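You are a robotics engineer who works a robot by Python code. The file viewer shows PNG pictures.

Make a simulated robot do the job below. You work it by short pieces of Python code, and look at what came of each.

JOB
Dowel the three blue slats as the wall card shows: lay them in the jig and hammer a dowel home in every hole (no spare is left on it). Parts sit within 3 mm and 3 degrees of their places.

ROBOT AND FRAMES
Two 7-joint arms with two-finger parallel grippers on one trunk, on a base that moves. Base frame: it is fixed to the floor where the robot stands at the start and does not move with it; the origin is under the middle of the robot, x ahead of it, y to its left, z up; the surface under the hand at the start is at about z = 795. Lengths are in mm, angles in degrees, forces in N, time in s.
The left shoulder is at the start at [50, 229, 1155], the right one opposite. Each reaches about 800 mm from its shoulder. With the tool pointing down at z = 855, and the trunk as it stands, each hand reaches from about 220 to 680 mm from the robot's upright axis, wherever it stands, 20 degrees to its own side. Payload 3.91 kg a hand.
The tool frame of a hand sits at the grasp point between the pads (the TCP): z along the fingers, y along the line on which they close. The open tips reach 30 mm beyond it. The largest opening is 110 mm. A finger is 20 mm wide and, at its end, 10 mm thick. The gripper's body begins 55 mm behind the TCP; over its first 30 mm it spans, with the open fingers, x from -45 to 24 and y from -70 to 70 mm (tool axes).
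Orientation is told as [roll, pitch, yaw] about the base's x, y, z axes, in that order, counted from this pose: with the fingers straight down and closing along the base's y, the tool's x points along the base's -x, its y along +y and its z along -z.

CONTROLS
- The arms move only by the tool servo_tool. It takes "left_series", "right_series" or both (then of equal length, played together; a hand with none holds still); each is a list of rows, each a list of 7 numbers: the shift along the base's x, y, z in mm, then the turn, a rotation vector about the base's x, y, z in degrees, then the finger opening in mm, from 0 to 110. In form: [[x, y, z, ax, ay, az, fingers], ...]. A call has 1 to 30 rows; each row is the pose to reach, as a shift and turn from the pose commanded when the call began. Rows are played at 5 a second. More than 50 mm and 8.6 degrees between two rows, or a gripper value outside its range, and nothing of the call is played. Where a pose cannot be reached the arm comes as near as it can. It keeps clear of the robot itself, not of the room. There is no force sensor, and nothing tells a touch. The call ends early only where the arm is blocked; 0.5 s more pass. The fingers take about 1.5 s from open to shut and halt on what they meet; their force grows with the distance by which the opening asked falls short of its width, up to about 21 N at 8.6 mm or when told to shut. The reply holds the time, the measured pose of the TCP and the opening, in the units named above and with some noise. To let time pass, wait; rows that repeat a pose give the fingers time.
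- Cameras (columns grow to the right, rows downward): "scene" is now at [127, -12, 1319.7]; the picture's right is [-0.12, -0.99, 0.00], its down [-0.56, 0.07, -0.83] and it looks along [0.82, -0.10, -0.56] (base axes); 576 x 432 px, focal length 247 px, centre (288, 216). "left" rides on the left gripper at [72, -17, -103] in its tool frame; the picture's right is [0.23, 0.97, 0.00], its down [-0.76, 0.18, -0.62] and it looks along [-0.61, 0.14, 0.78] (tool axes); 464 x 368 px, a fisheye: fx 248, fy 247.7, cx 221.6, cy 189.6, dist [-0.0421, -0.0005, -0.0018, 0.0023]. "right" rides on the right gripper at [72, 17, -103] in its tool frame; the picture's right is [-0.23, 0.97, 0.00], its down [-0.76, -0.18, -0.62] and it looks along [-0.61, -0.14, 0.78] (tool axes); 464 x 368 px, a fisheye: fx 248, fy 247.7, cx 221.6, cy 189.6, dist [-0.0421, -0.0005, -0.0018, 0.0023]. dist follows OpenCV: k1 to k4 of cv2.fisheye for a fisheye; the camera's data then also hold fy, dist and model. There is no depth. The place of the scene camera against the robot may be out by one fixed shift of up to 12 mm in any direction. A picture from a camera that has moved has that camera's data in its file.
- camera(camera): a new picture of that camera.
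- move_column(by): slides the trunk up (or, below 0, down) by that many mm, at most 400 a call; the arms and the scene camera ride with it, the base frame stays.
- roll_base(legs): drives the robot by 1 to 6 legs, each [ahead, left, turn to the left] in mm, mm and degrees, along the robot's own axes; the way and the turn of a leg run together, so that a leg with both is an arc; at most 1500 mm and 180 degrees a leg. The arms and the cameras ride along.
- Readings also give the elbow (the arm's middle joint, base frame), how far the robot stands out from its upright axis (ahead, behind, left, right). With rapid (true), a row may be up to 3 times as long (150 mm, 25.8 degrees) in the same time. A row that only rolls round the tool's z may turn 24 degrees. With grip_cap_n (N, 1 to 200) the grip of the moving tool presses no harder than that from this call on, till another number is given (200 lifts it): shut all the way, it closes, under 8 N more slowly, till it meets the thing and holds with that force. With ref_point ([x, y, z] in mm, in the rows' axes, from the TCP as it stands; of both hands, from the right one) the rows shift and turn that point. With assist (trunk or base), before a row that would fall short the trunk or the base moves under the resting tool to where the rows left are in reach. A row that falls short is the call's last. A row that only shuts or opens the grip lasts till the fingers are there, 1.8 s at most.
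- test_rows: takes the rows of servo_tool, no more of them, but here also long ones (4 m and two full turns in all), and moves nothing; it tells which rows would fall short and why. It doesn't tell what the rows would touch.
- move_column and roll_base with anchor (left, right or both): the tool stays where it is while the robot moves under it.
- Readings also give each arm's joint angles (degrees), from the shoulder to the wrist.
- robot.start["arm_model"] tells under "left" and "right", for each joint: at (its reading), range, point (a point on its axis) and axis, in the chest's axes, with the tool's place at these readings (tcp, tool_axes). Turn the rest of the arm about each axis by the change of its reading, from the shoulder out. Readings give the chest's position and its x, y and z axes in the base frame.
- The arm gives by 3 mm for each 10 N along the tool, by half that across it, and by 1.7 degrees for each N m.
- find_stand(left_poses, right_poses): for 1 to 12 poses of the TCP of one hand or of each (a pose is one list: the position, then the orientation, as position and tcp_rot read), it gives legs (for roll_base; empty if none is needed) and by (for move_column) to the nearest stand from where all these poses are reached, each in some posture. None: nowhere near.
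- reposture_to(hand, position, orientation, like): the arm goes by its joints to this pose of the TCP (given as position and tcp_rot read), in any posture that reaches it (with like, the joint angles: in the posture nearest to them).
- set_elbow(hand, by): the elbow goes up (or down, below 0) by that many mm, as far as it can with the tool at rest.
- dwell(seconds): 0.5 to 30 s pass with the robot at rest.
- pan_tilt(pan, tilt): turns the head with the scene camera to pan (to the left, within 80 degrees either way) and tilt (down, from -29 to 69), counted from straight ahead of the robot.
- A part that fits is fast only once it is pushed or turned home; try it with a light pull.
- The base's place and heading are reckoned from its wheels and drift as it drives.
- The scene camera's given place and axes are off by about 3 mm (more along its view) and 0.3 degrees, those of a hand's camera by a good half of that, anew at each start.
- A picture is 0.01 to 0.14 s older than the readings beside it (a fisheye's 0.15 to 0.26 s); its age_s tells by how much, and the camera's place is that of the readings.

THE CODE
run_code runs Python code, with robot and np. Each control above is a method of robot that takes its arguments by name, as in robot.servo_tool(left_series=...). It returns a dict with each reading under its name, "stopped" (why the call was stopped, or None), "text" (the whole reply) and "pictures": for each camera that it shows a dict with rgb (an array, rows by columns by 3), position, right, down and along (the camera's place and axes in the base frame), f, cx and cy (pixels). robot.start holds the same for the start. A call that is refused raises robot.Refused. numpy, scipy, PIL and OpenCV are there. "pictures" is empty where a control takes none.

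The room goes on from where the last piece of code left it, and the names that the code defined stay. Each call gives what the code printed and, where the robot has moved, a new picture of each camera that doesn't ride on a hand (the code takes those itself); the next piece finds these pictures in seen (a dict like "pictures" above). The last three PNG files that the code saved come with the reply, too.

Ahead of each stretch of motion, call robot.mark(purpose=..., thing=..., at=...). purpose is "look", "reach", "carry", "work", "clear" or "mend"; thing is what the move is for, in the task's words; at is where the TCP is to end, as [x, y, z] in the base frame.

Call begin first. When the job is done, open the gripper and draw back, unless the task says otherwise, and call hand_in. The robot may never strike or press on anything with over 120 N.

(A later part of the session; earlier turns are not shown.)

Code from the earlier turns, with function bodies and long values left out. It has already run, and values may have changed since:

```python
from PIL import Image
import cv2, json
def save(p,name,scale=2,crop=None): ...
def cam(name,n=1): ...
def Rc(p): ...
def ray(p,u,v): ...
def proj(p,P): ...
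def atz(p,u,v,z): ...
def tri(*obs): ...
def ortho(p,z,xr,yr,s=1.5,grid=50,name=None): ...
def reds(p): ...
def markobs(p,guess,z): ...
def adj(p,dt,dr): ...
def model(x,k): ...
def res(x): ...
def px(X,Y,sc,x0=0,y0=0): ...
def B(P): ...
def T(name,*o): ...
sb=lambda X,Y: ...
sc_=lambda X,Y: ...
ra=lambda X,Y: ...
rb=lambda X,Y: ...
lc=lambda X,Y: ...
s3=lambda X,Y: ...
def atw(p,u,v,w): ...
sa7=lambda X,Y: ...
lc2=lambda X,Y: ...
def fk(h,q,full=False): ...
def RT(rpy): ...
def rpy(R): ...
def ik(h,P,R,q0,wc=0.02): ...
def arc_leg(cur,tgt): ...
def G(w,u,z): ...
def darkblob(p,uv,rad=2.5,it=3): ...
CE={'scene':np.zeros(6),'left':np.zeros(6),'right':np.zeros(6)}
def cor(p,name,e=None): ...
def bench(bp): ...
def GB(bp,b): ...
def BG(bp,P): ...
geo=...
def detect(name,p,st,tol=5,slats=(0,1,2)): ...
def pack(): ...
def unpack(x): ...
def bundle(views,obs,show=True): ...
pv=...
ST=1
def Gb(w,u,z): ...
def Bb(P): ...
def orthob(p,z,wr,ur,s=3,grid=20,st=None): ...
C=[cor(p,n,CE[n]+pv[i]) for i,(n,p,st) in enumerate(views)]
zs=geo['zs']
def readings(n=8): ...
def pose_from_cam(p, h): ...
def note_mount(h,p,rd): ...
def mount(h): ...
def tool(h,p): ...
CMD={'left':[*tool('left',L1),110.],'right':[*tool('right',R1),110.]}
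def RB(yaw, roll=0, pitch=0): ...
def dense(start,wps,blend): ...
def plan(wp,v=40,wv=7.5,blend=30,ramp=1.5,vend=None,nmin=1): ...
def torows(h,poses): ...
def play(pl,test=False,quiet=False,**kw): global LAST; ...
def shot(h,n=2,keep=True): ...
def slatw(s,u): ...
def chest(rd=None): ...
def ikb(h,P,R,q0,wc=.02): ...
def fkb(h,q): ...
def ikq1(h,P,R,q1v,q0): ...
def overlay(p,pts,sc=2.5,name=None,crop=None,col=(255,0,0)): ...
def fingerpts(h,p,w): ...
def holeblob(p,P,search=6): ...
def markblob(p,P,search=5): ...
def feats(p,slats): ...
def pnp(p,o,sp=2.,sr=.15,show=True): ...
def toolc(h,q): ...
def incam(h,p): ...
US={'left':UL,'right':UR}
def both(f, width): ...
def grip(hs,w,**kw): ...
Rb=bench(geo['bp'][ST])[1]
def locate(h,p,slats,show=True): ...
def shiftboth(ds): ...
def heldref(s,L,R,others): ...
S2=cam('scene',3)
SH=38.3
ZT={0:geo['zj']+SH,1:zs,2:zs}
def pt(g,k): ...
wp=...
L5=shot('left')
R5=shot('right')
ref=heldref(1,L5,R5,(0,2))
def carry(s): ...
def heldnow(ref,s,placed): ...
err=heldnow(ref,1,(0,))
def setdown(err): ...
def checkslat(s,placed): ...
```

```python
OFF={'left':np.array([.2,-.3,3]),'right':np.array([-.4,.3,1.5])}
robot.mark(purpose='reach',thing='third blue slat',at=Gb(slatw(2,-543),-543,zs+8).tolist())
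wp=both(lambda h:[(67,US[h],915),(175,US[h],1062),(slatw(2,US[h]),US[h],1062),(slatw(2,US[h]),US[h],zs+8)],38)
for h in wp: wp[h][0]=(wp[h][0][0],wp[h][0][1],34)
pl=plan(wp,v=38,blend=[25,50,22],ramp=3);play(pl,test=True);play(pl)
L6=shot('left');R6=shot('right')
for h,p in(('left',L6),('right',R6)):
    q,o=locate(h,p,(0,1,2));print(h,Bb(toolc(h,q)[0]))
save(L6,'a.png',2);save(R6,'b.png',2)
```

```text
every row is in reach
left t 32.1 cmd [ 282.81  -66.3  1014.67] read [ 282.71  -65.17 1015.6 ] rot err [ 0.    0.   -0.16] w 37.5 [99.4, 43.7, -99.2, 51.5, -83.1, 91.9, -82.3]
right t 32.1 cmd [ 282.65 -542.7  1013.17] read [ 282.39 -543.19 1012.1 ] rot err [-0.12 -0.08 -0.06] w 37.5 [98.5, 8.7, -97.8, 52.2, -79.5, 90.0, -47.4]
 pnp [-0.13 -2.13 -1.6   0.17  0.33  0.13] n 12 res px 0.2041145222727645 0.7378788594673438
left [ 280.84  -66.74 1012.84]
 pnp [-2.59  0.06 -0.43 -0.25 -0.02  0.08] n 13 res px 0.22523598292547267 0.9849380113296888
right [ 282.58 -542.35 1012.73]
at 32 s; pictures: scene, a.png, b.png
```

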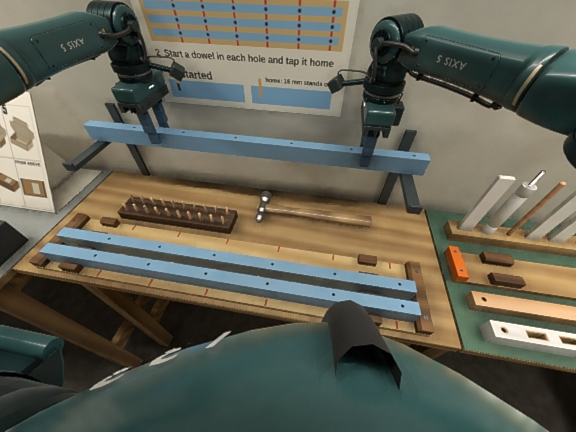

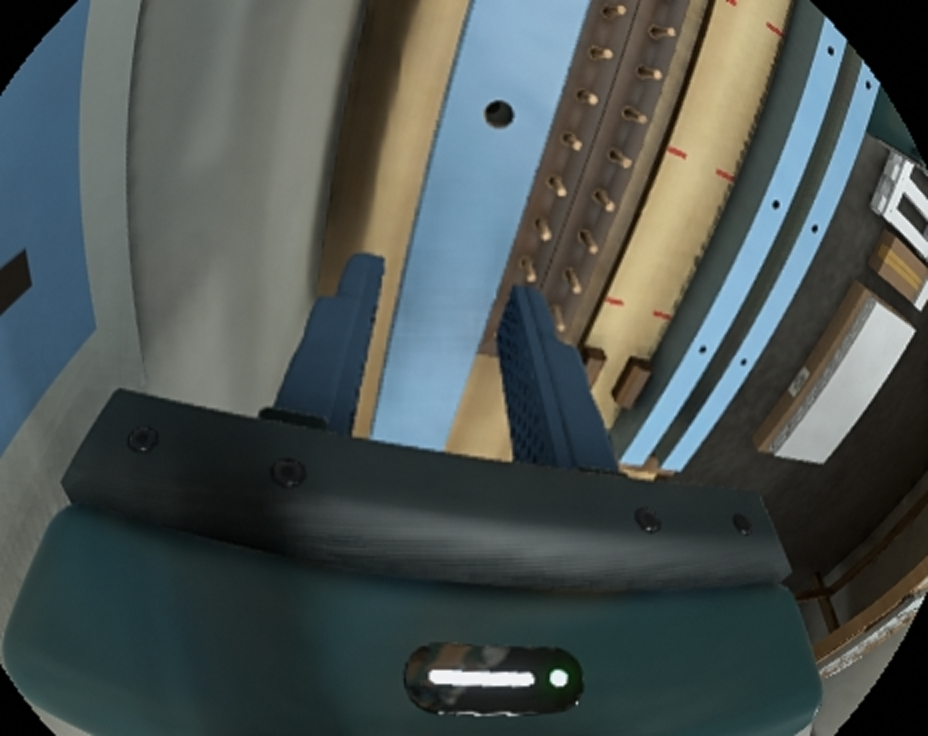

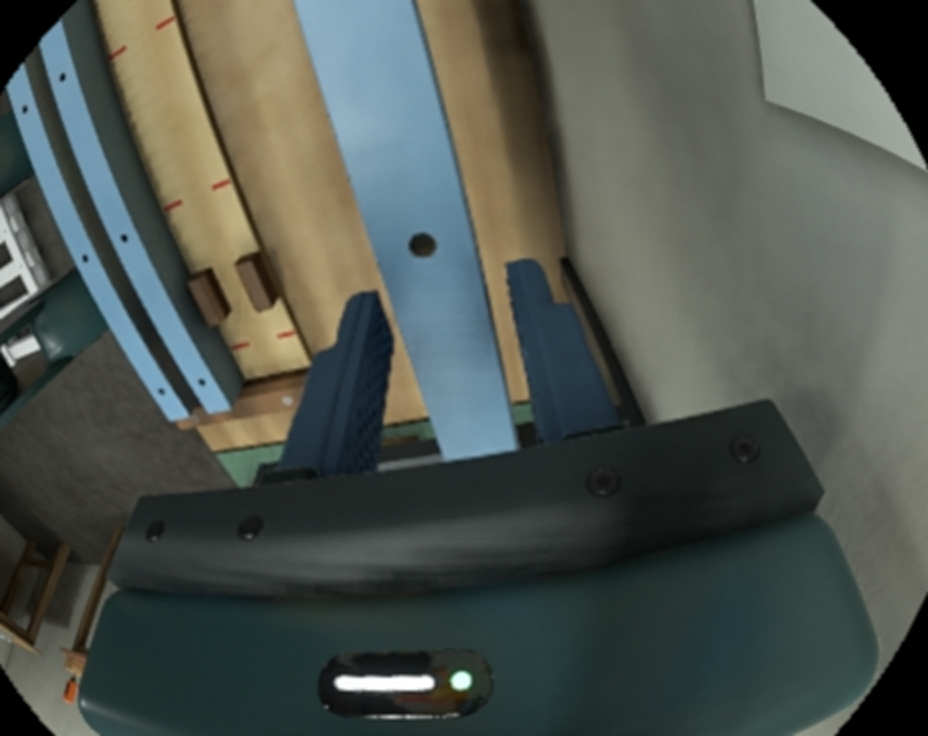

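```python
L6c,_=locate('left',L6,(0,1,2),False)
grip(('left','right'),10)
L7=shot('left');R7=shot('right')
ref=heldref(2,L7,R7,(0,1))
carry(2)
err=heldnow(ref,2,(0,1))
```

```text
left t 32.9 cmd [ 282.81  -66.3  1014.67] read [ 282.71  -65.17 1015.7 ] rot err [-0.02 -0.1  -0.16] w 24.6 [99.4, 43.7, -99.2, 51.5, -83.1, 91.9, -82.3]
right t 32.9 cmd [ 282.65 -542.7  1013.17] read [ 282.28 -543.11 1012.2 ] rot err [-0.12 -0.08 -0.06] w 24.6 [98.4, 8.7, -97.8, 52.1, -79.5, 90.0, -47.4]
 pnp [-1.72 -0.12 -0.97 -0.04 -0.    0.16] n 11 res px 0.20070186959550435 0.6099813245414225
left tool [ 279.55  -65.25 1013.14] hole [ 280.26 -126.7  1003.67] expected [ 282.66 -127.75 1003.67]
 pnp [-1.86 -0.65 -1.58 -0.2   0.04  0.01] n 12 res px 0.2738479213810447 0.6679705196562082
right tool [ 283.15 -542.83 1011.53] hole [ 283.19 -515.34 1003.67] expected [ 283.02 -515.11 1003.67]
left t 35.8 cmd [110.45 -62.33 881.93] read [112.17 -62.96 880.  ] rot err [ 0.1  -0.02 -0.16] w 24.6 [92.8, 75.1, -109.2, 101.7, -93.0, 73.6, -62.6]
right t 35.8 cmd [ 110.3  -538.73  880.43] read [ 110.07 -539.47  880.1 ] rot err [-0.31 -0.05 -0.16] w 24.4 [91.3, 24.7, -107.4, 102.9, -92.9, 73.6, -11.8]
 pnp [-0.81 -0.88 -1.16 -0.17 -0.03  0.03] n 3 res px 0.17044614915366907 0.6193917146347871
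left hole px [251.81  56.42] [252.28  56.91] err [-1.49 -0.86 24.91] tool [109.63 -63.37 878.34]
 pnp [-2.15  1.15 -0.34 -0.15 -0.05 -0.14] n 3 res px 0.31477951916227437 0.8758863485160191
right hole px [209.64 122.85] [209.99 122.66] err [-1.1  -0.44 28.36] tool [ 110.03 -539.07  880.35]
at 36 s; pictures: scene, left.png, right.png
```

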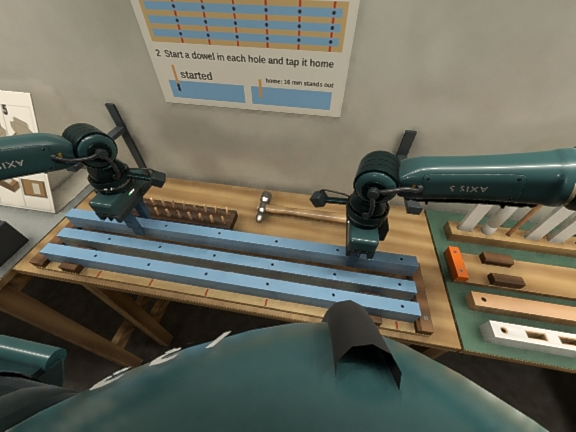

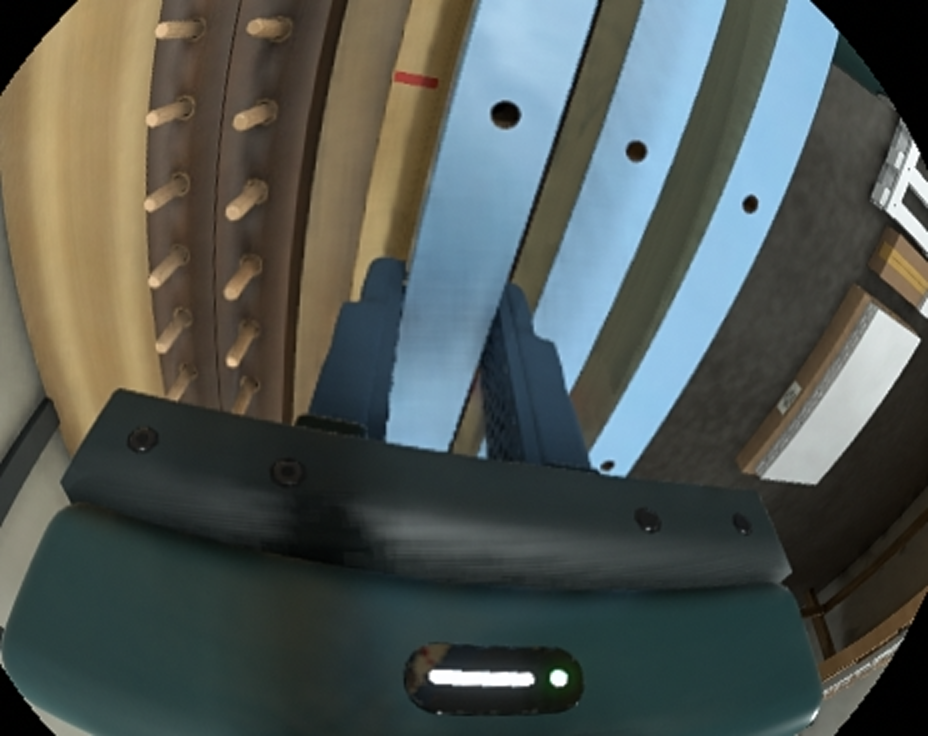

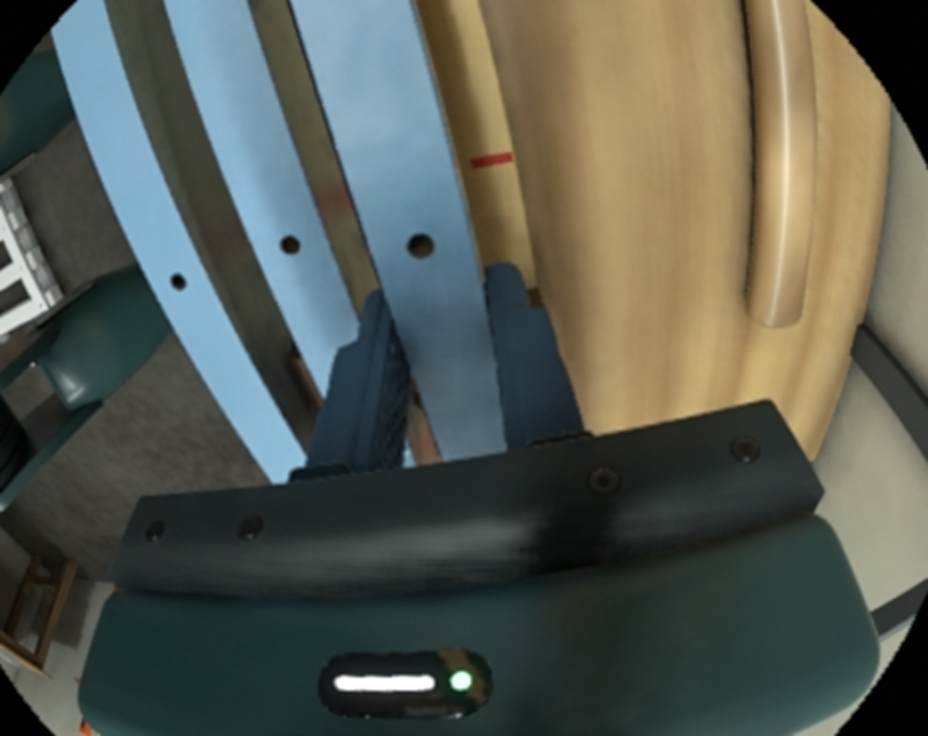

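```python
L8=cam('left',3);L8c,_=locate('left',L8,(0,1),False)
err['left'][2]=25.5;err['right'][2]=26.3;err['left'][0]=-1.0
setdown(err);checkslat(2,(0,1))
L9=cam('left',3);R9=cam('right',3);S3=cam('scene',4)
Sc=cor(S3,'scene',CE['scene']+pv[3])
overlay(Sc,[GB(geo['bp'][1],pt(geo,('h',c,s))) for c in range(6) for s in range(3)],4,'c.png',(20,170,450,340))
```

```text
left t 36.9 cmd [111.25 -61.68 856.13] read [112.41 -62.01 856.7 ] rot err [ 0.36 -0.27 -0.06] w 24.6 [89.8, 73.8, -110.0, 100.0, -94.2, 70.1, -62.6]
right t 36.9 cmd [ 111.17 -538.08  853.83] read [ 112.71 -537.18  855.2 ] rot err [ 0.16 -0.23 -0.06] w 24.4 [88.4, 24.0, -108.7, 101.0, -95.5, 71.1, -12.2]
left t 37.5 cmd [111.25 -61.68 856.13] read [110.62 -61.1  853.9 ] rot err [-0.05 -0.3  -0.16] w 33.5 [89.5, 74.0, -110.1, 100.0, -93.9, 69.6, -62.9]
right t 37.5 cmd [ 111.17 -538.08  853.83] read [ 111.15 -538.67  852.7 ] rot err [ 0.18 -0.13 -0.06] w 33.4 [88.3, 24.1, -108.8, 101.2, -95.6, 71.0, -12.0]
 pnp [-0.52 -2.23 -1.31 -0.06 -0.05  0.51] n 2 res px 0.09939418226910846 0.18899327597240756
left [ 111.34 -122.71  843.93] [ 111.44 -123.78  843.93] tool [109.19 -61.54 852.71]
 pnp [-0.86  0.33 -1.89  0.03  0.04  0.45] n 2 res px 0.15312660534483058 0.20131485669395488
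right [ 111.94 -510.25  843.93] [ 111.44 -511.15  843.93] tool [ 111.12 -537.6   851.78]
at 38 s; pictures: scene, a.png, b.png, c.png
```

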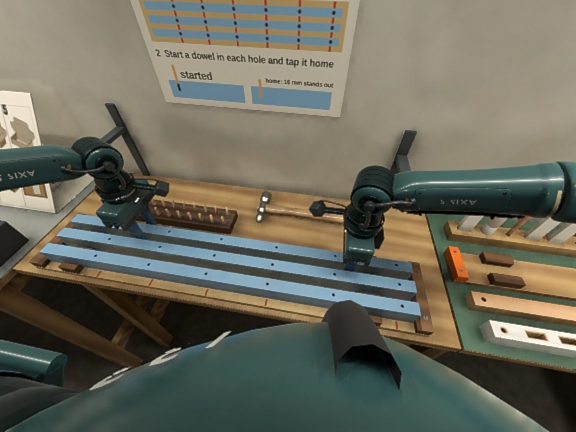

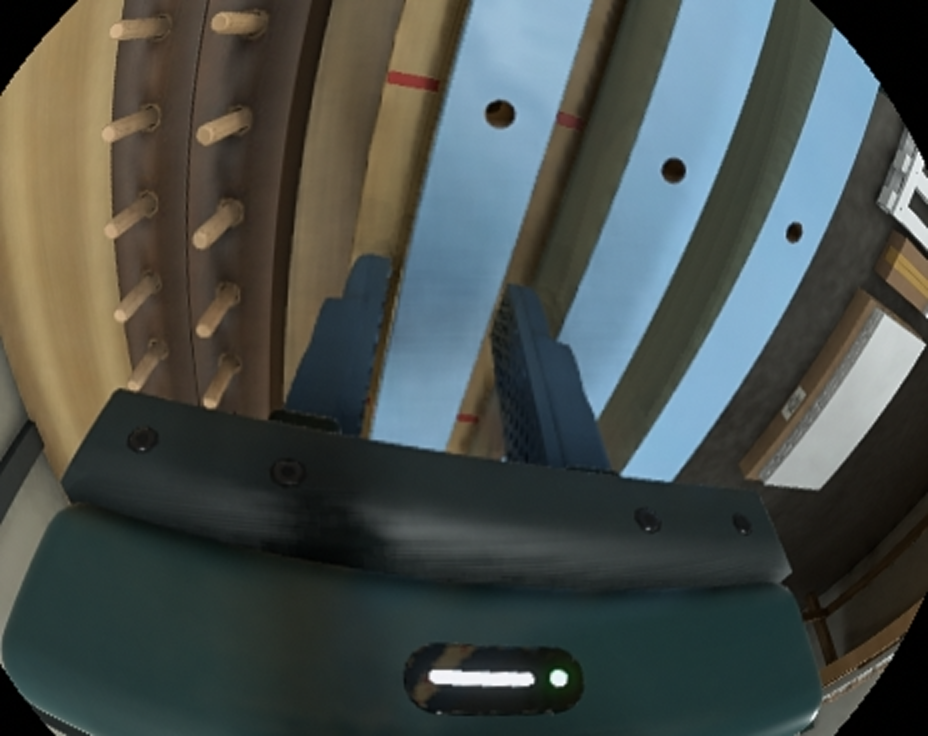

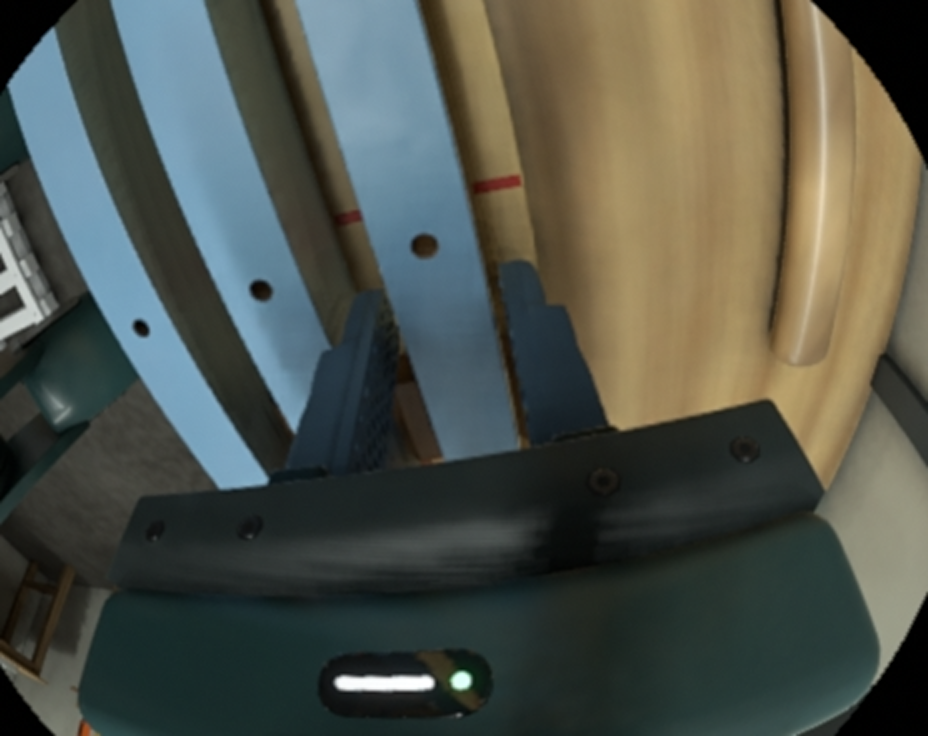

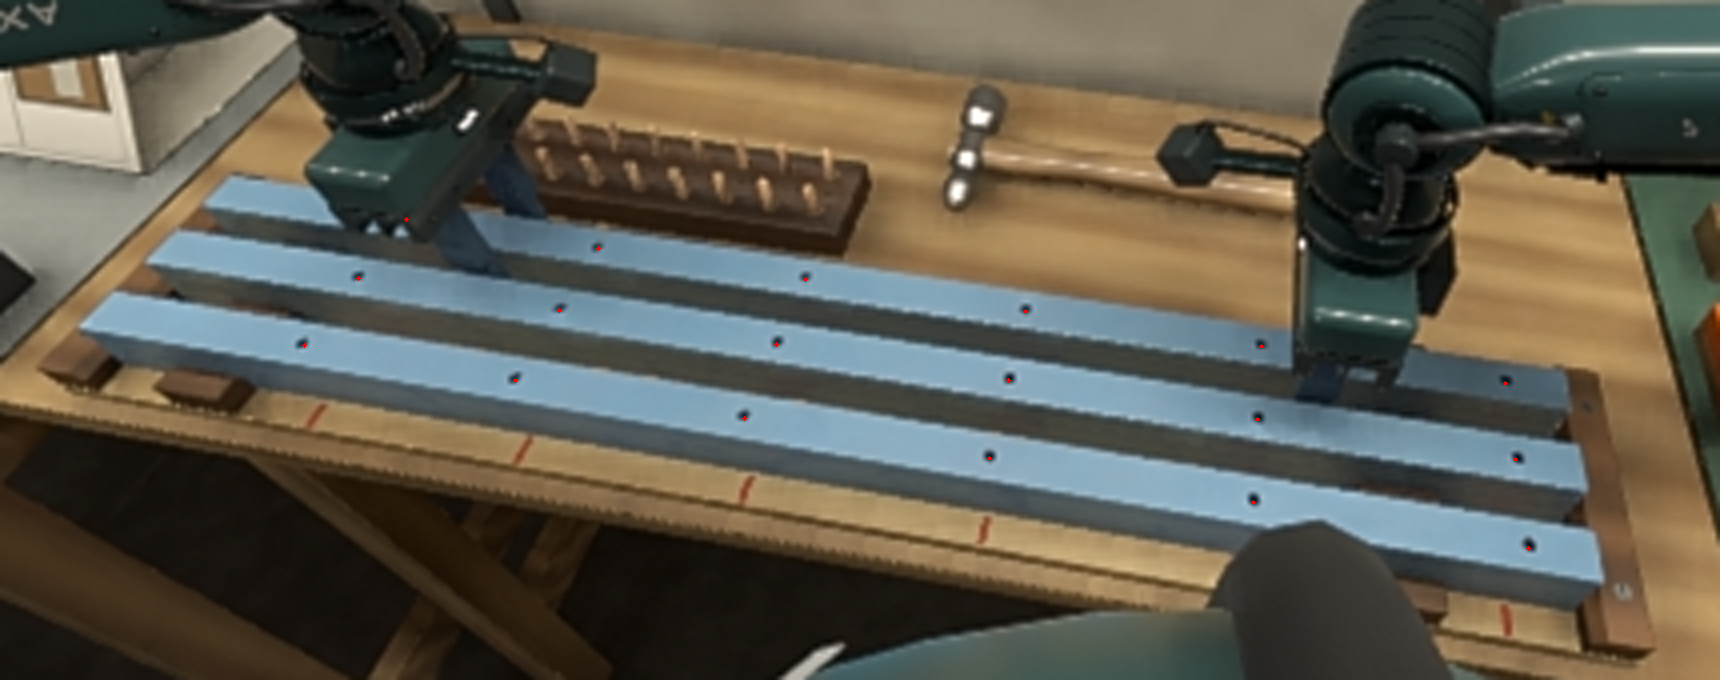

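```python
save(L6c,'a.png',8,(235,0,365,185));save(L8c,'b.png',6,(50,0,180,220));save(L9,'c.png',6,(30,0,160,220))
```

```text
at 38 s; pictures: a.png, b.png, c.png
```

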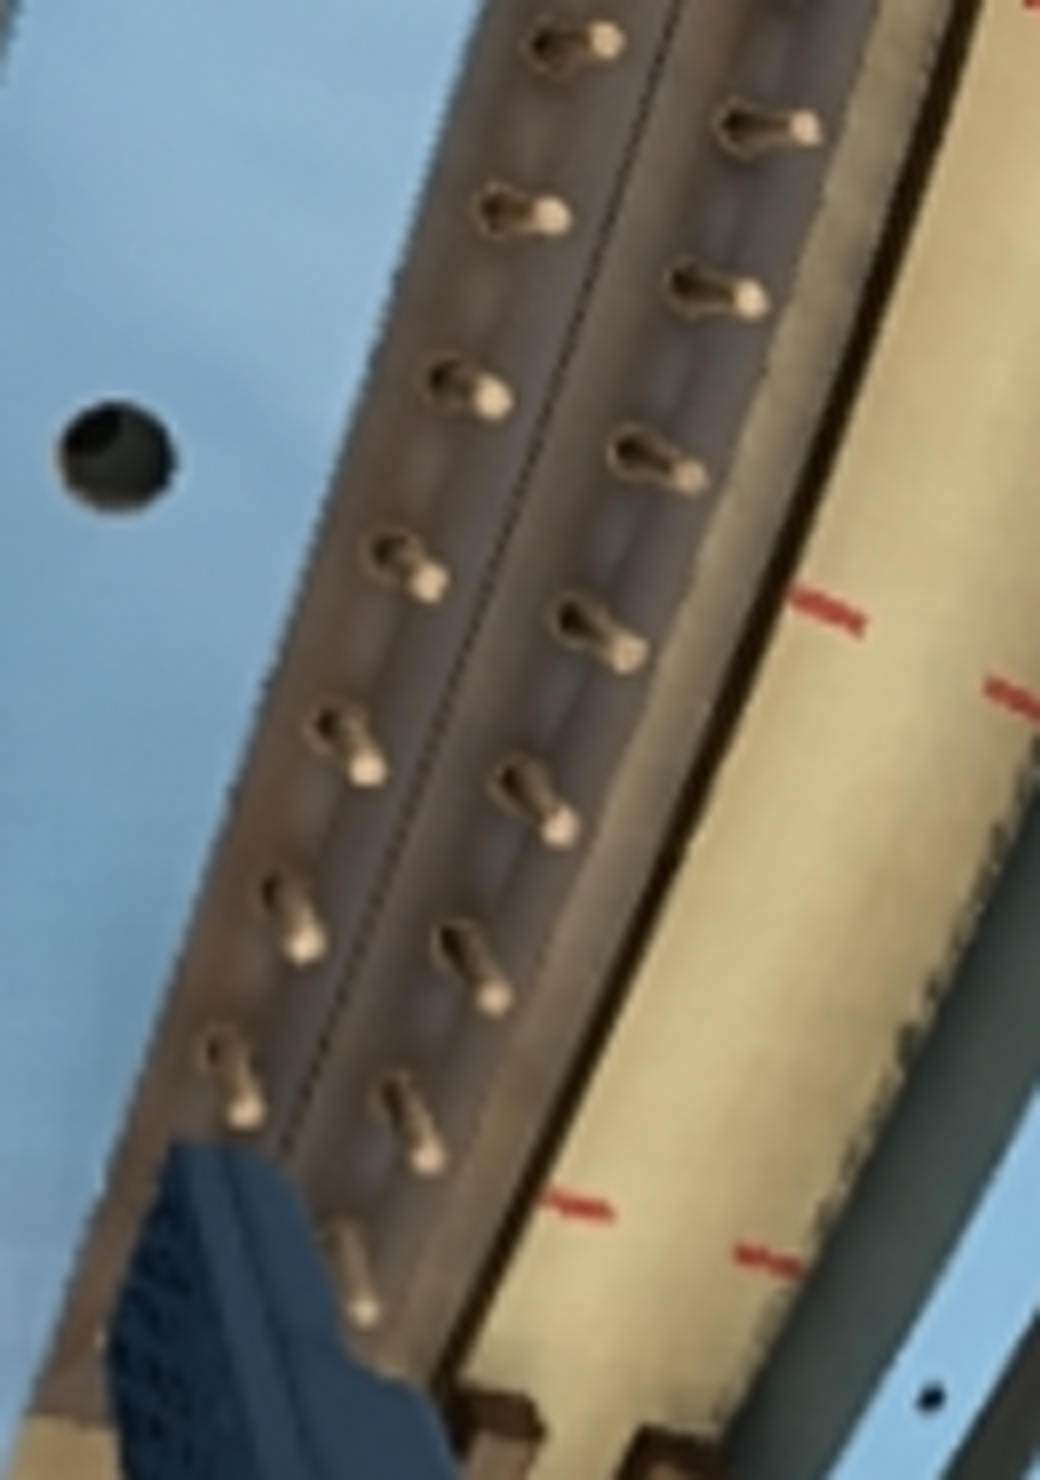

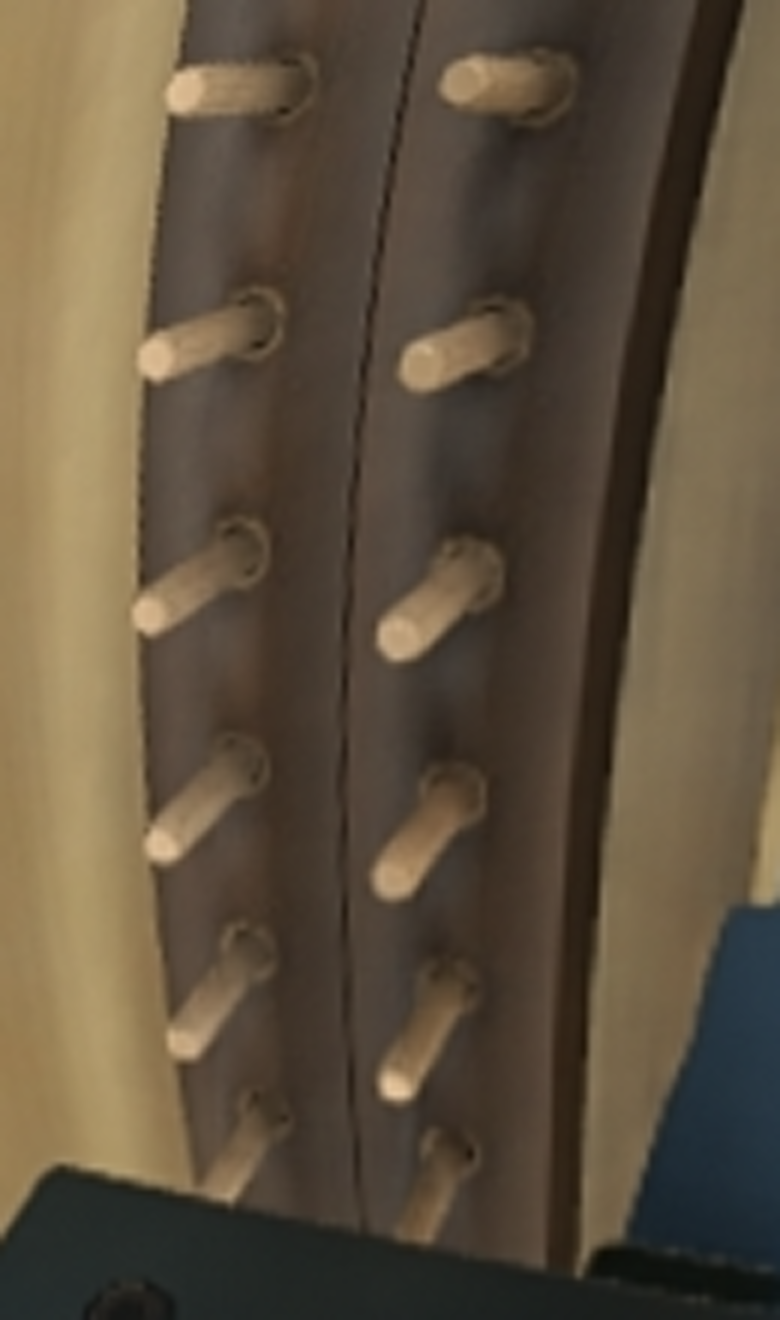

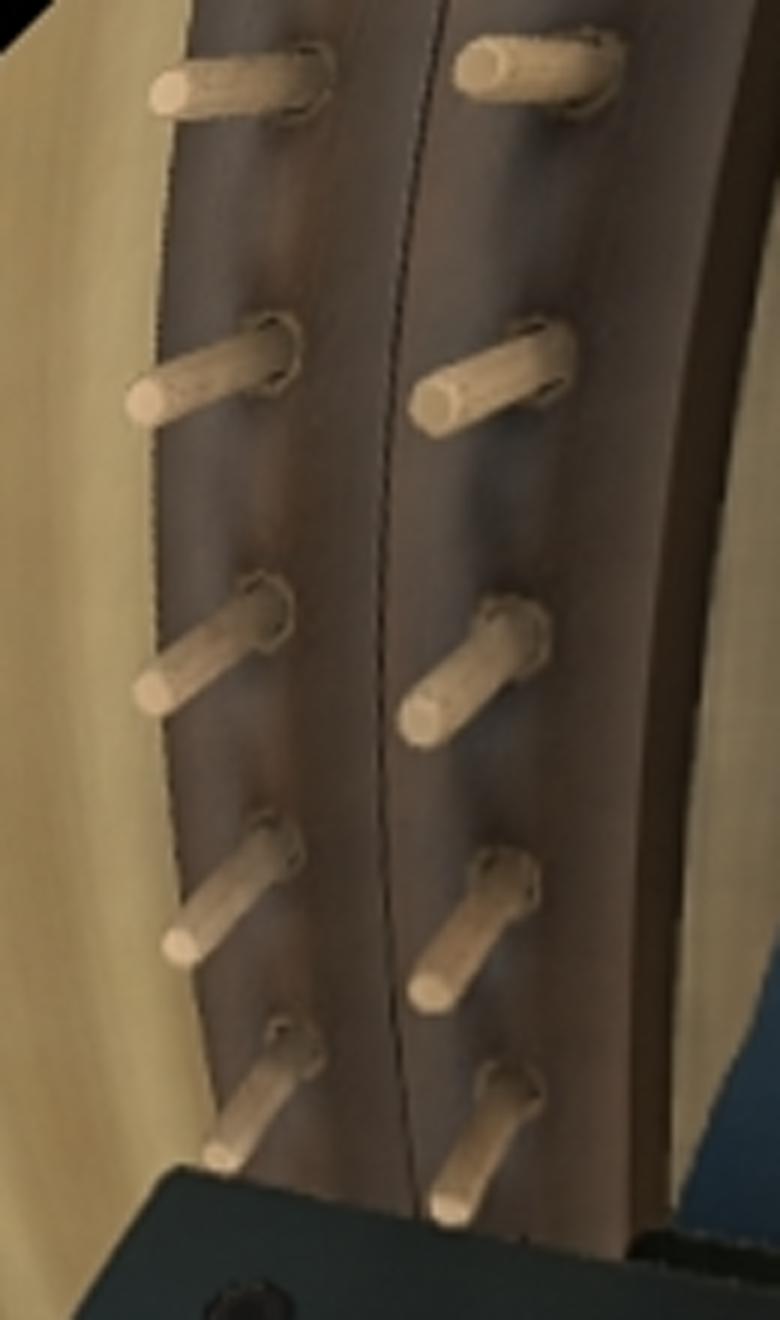

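```python
A_=lambda X,Y:(L6c,*px(X,Y,8,235,0));B_=lambda X,Y:(L8c,*px(X,Y,6,50,0))
topsA_back=[(604,40),(552,216),(490,398),(428,583),(367,766),(304,944),(245,1110)];topsA_front=[(805,129),(749,300),(688,476),(625,651),(559,826),(493,997),(427,1157),(364,1308)]
print(np.array([Bb(atz(*A_(*t),840)) for t in topsA_back]));print(np.array([Bb(atz(*A_(*t),840)) for t in topsA_front]))
tb=[(184,93),(155,360),(149,616),(161,846),(184,1043)];tf=[(463,81),(421,369),(399,639),(393,880),(397,1084)]
print(np.array([Bb(atz(*B_(*t),840)) for t in tb]));print(np.array([Bb(atz(*B_(*t),840)) for t in tf]))
for i in range(5):
    for a,b in((topsA_back[i+1],tb[i]),(topsA_front[i+1],tf[i])):
        X,e=tri(A_(*a),B_(*b));print(Bb(X),e)
for a,b in(((397,560),(240,553)),((458,385),(252,324)),((642,455),(497,337))):
    X,e=tri(A_(*a),B_(*b));print('rim',Bb(X),e)
print('hole dia',np.linalg.norm(atz(*A_(57,457),zs)-atz(*A_(177,457),zs)),np.linalg.norm(atz(*A_(117,400),zs)-atz(*A_(117,516),zs)))
print('dowel dia',np.linalg.norm(atz(*B_(480,55),838)-atz(*B_(480,108),838)),'rack hole',np.linalg.norm(atz(*B_(535,50),818)-atz(*B_(535,126),818)))
```

```text
[[ 212.66 -195.85  840.  ]
 [ 212.24 -166.22  840.  ]
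 [ 212.67 -136.32  840.  ]
 [ 212.72 -106.49  840.  ]
 [ 212.49  -76.74  840.  ]
 [ 212.56  -46.7   840.  ]
 [ 212.48  -17.2   840.  ]]
[[ 180.49 -196.13  840.  ]
 [ 180.61 -166.11  840.  ]
 [ 180.75 -136.17  840.  ]
 [ 180.77 -106.73  840.  ]
 [ 180.8   -76.92  840.  ]
 [ 180.64  -46.84  840.  ]
 [ 180.79  -17.08  840.  ]
 [ 180.72   12.92  840.  ]]
[[ 213.45 -136.33  840.  ]
 [ 213.49 -106.13  840.  ]
 [ 213.48  -75.95  840.  ]
 [ 213.33  -45.9   840.  ]
 [ 213.02  -16.13  840.  ]]
[[ 181.32 -136.78  840.  ]
 [ 181.07 -106.24  840.  ]
 [ 180.99  -76.32  840.  ]
 [ 180.94  -46.31  840.  ]
 [ 180.98  -16.33  840.  ]]
[ 212.57 -150.98  844.77] [14.8, 14.8]
[ 181.35 -151.16  844.67] [14.5, 14.5]
[ 211.48 -122.1   847.06] [14.6, 14.6]
[ 180.42 -122.31  848.69] [14.4, 14.4]
[210.35 -94.1  849.07] [14.1, 14.1]
[179.68 -95.2  851.77] [13.8, 13.8]
[209.36 -66.64 850.39] [13.2, 13.2]
[179.21 -68.27 853.34] [12.7, 12.7]
[208.91 -38.82 850.41] [12.1, 12.1]
[178.93 -41.09 853.88] [11.5, 11.5]
rim [210.   -93.87 828.11] [13.7, 13.7]
rim [ 210.65 -122.28  827.01] [14.5, 14.5]
rim [ 180.06 -122.37  828.22] [14.4, 14.4]
hole dia 6.665221513114952 6.958981800605271
dowel dia 5.803656481010965 rack hole 9.372022272090202
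at 38 s; pictures: none, as the robot has not moved
```

```python
for i in range(5):
    for a,b in((topsA_back[i+2],tb[i]),(topsA_front[i+2],tf[i])):
        X,e=tri(A_(*a),B_(*b));print(Bb(X),e)
for a,b in(((397,560),(252,324)),((335,730),(240,553)),((582,620),(497,337)),((520,785),(470,573))):
    X,e=tri(A_(*a),B_(*b));print('rim',Bb(X),e)
# bench z from jig edge / card dowel length
cardim=orthob  # placeholder
def wallview(p,w,ur,zr,s=6):
    us=np.arange(ur[1],ur[0],-1/s);zz=np.arange(zr[1],zr[0],-1/s);Uu,Zz=np.meshgrid(us,zz)
    uv=proj(p,GB(geo['bp'][ST],np.stack([np.full_like(Uu,w),Uu,Zz],-1))).astype(np.float32);return cv2.remap(p['rgb'],uv[...,0],uv[...,1],cv2.INTER_CUBIC)
Image.fromarray(wallview(Sc,350,(-340,-70),(1040,1150),6)).save('a.png')
o=[]
for c in range(6):
    for s in range(3):
        b=darkblob(Sc,proj(Sc,GB(geo['bp'][1],pt(geo,('h',c,s)))))
        if b: o.append((c,s,*(Bb(atz(Sc,*b,ZT[0]))-pt(geo,('h',c,s)))[:2]))
print(np.array(o).T)
o=[(c,*(Bb(atz(Sc,*b,geo['zj']))-pt(geo,('m',c,0)))[:2]) for c in range(6) for b in [markblob(Sc,GB(geo['bp'][1],pt(geo,('m',c,0))))] if b is not None];print(np.array(o).T)
```

```text
[ 212.93 -136.33  840.84] [0.0, 0.0]
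[ 181.05 -136.48  840.72] [0.3, 0.3]
[ 212.96 -106.45  840.85] [0.1, 0.1]
[ 180.91 -106.56  840.43] [0.2, 0.2]
[212.77 -76.73 841.16] [0.3, 0.3]
[180.87 -76.75 840.37] [0.3, 0.3]
[212.76 -46.77 840.94] [0.2, 0.2]
[180.77 -46.83 840.51] [0.2, 0.2]
[212.56 -17.21 840.79] [0.3, 0.3]
[180.84 -17.04 840.48] [0.3, 0.3]
rim [ 212.23 -106.35  819.59] [0.3, 0.3]
rim [212.65 -76.31 818.35] [0.2, 0.2]
rim [ 180.44 -106.54  818.89] [0.1, 0.1]
rim [180.59 -76.82 818.45] [0.2, 0.2]
[[ 0.    0.    1.    1.    1.    2.    2.    2.    3.    3.    3.    4.    4.    4.    5.    5.  ]
 [ 0.    1.    0.    1.    2.    0.    1.    2.    0.    1.    2.    0.    1.    2.    0.    1.  ]
 [ 0.92  1.54  1.17  1.37  0.86  1.61  1.58  1.82  1.63  1.37  1.98  1.75  1.4   1.83  1.92  1.37]
 [ 1.94  1.42  1.31  0.53  1.55  0.93  0.13  0.47  0.13 -0.36  0.21 -0.32 -0.74  0.03 -0.8  -1.27]]
[]
at 38 s; pictures: a.png
```

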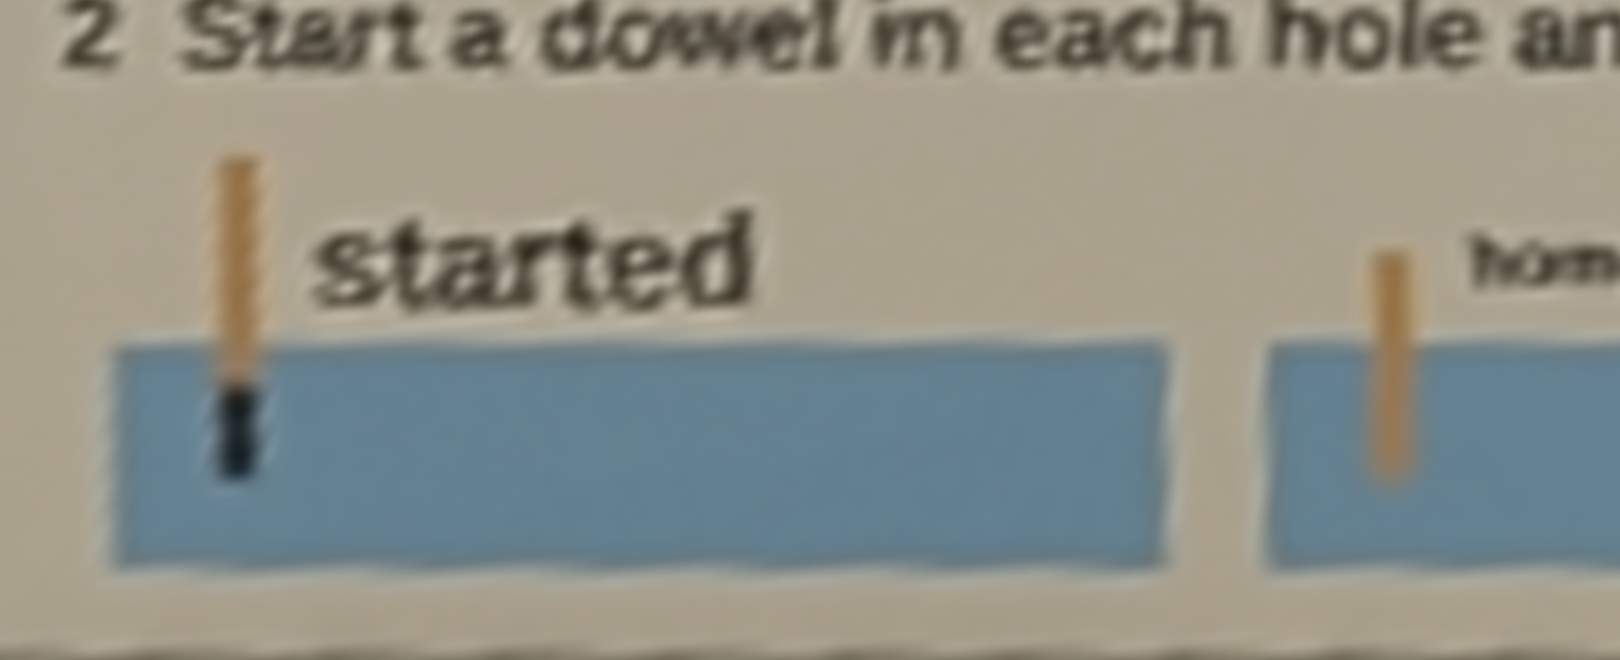

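```python
SH=39.5
for s in range(3): ZT[s]=geo['zj']+SH
geo['sl']=np.array([[22.0,.1,0],[66.8,-.4,0],[111.6,.4,0]])
S2c=cor(S2,'scene',CE['scene']+pv[3]);R9c,_=locate('right',R9,(0,1,2),False);R6c,_=locate('right',R6,(0,1),False)
Image.fromarray(np.vstack([orthob(p_,810,(190,330),(-640,-270),4,st=st_) for p_,st_ in ((C[0],0),(S2c,1),(C[2],0))])).save('a.png')
Image.fromarray(np.vstack([orthob(p_,806,(190,330),(-640,-420),4) for p_ in (R9c,locate('right',R5,(0,1,2),False)[0])])).save('b.png')
save(Sc,'c.png',20,(245,182,295,230))
```

```text
at 38 s; pictures: a.png, b.png, c.png
```

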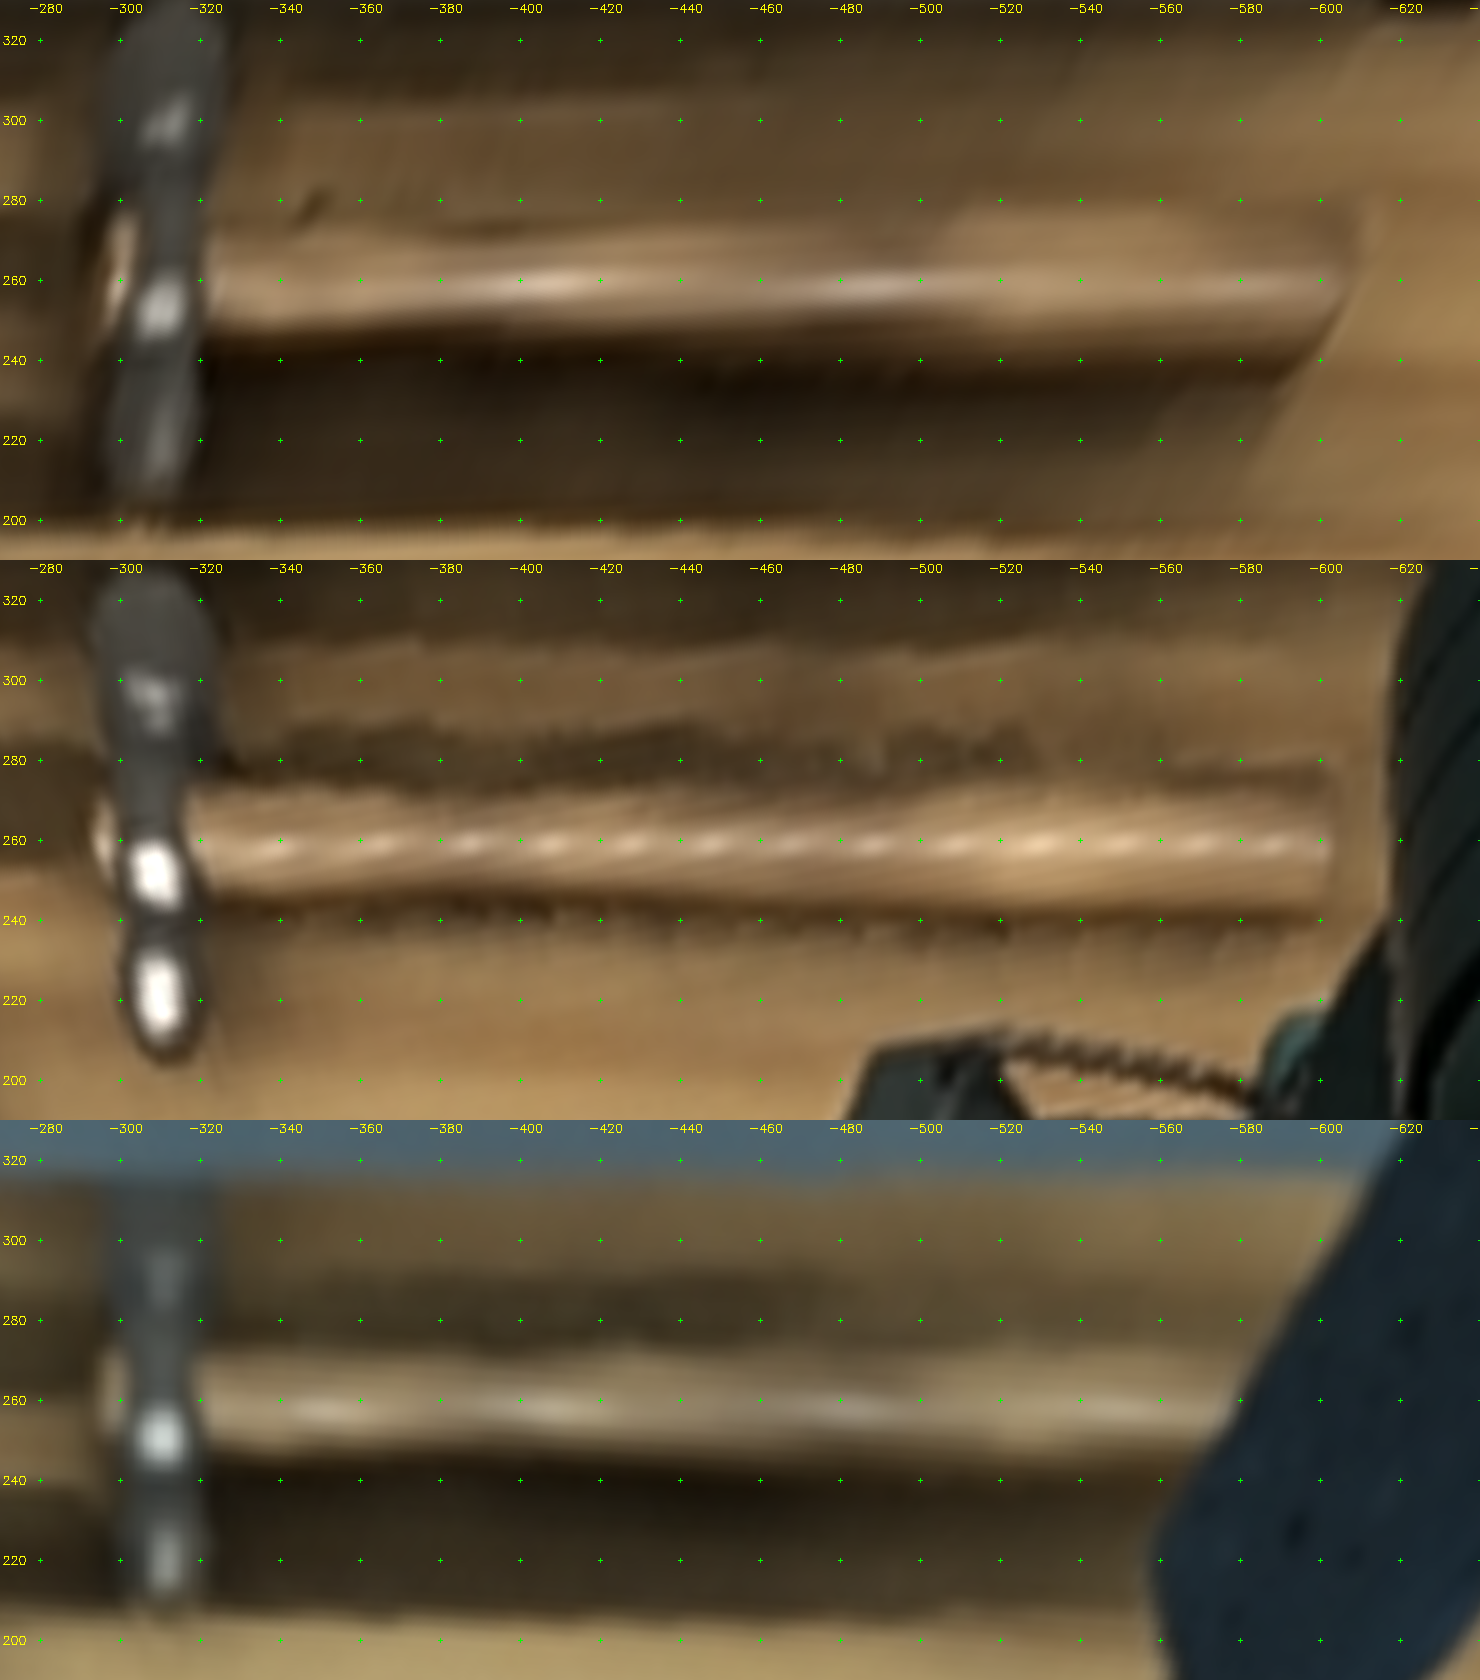

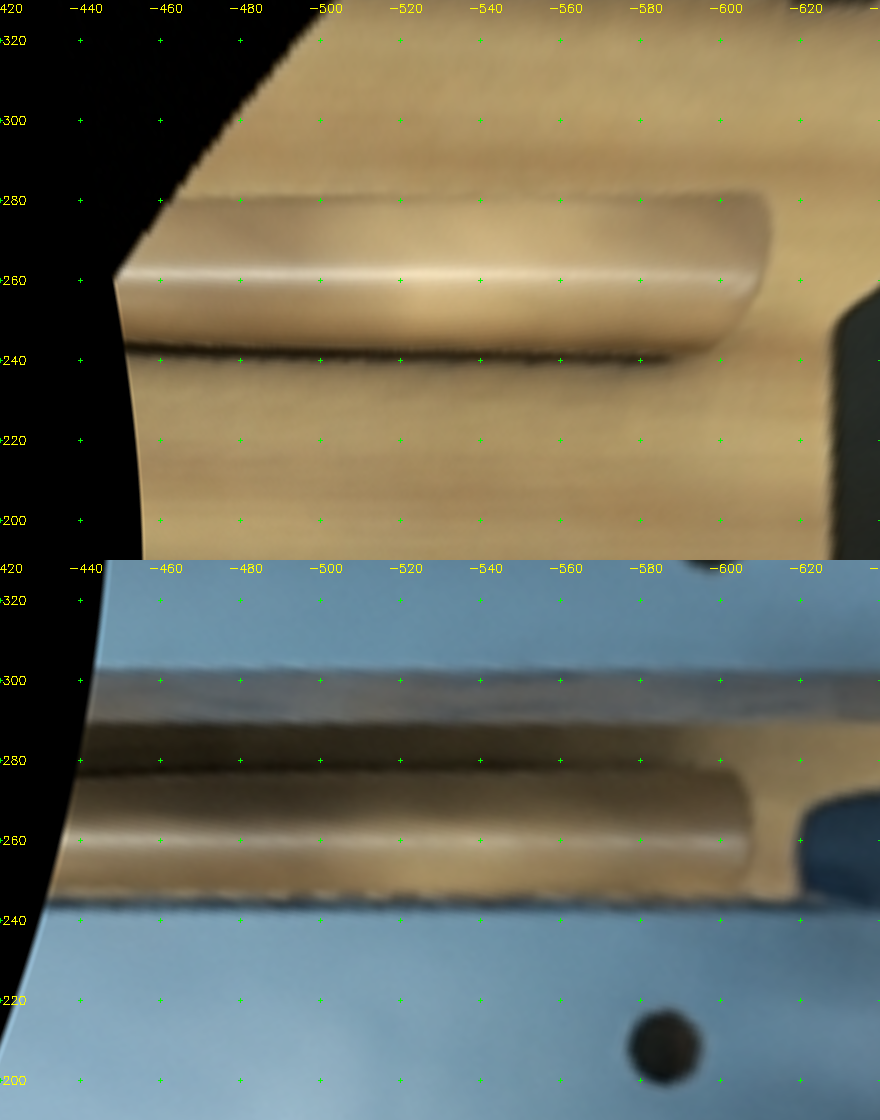

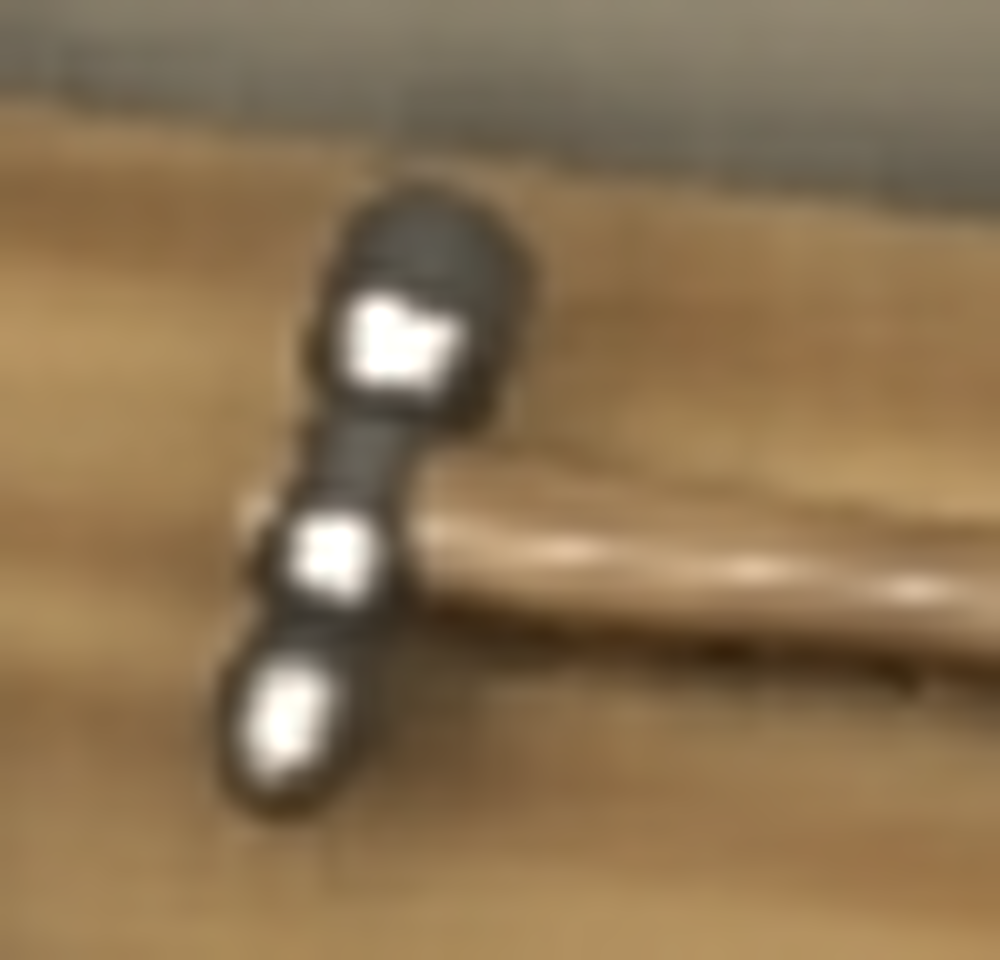

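```python
DW=[180.8,212.8];DZ=840.7;RZ=818.7
def dowel(row,k): return np.array([DW[row],43.3-30*k,DZ])
GD=16. # grip depth
LO=np.array([1.,.0,2.5]) # command minus true, left hand
d=dowel(0,1);zg=DZ-GD+30
robot.mark(purpose='reach',thing='dowel',at=Gb(d[0],d[1],zg).tolist())
cl=Bb(CMD['left'][0]);cr=Bb(CMD['right'][0])
wp={'left':[(Gb(cl[0],cl[1],905),RB(90),34),(Gb(*(d+LO+[0,0,62])),RB(90),20),(Gb(*(np.array([d[0],d[1],zg])+LO)),RB(90),20)],
    'right':[(Gb(cr[0],cr[1],925),RB(-90),34),(Gb(55,-720,985),RB(-90),40),(Gb(0,-900,1000),RB(-90),46)]}
pl=plan(wp,v=42,blend=[18,18],ramp=2);play(pl,test=True);play(pl)
La=shot('left',3);save(La,'a.png',4,(60,0,400,260))
```

```text
every row is in reach
left t 40.7 cmd [181.8  13.3 857.2] read [182.11  13.56 856.4 ] rot err [ 0.02  0.1  -0.06] w 19.4 [89.2, 64.3, -109.6, 71.7, -83.7, 70.7, -83.3]
right t 40.7 cmd [  -0. -900. 1000.] read [   0.59 -900.28 1000.4 ] rot err [ 0.16 -0.23  0.14] w 45.4 [110.2, 97.1, -101.0, 122.7, -87.1, 98.7, -64.4]
at 41 s; pictures: scene, a.png
```

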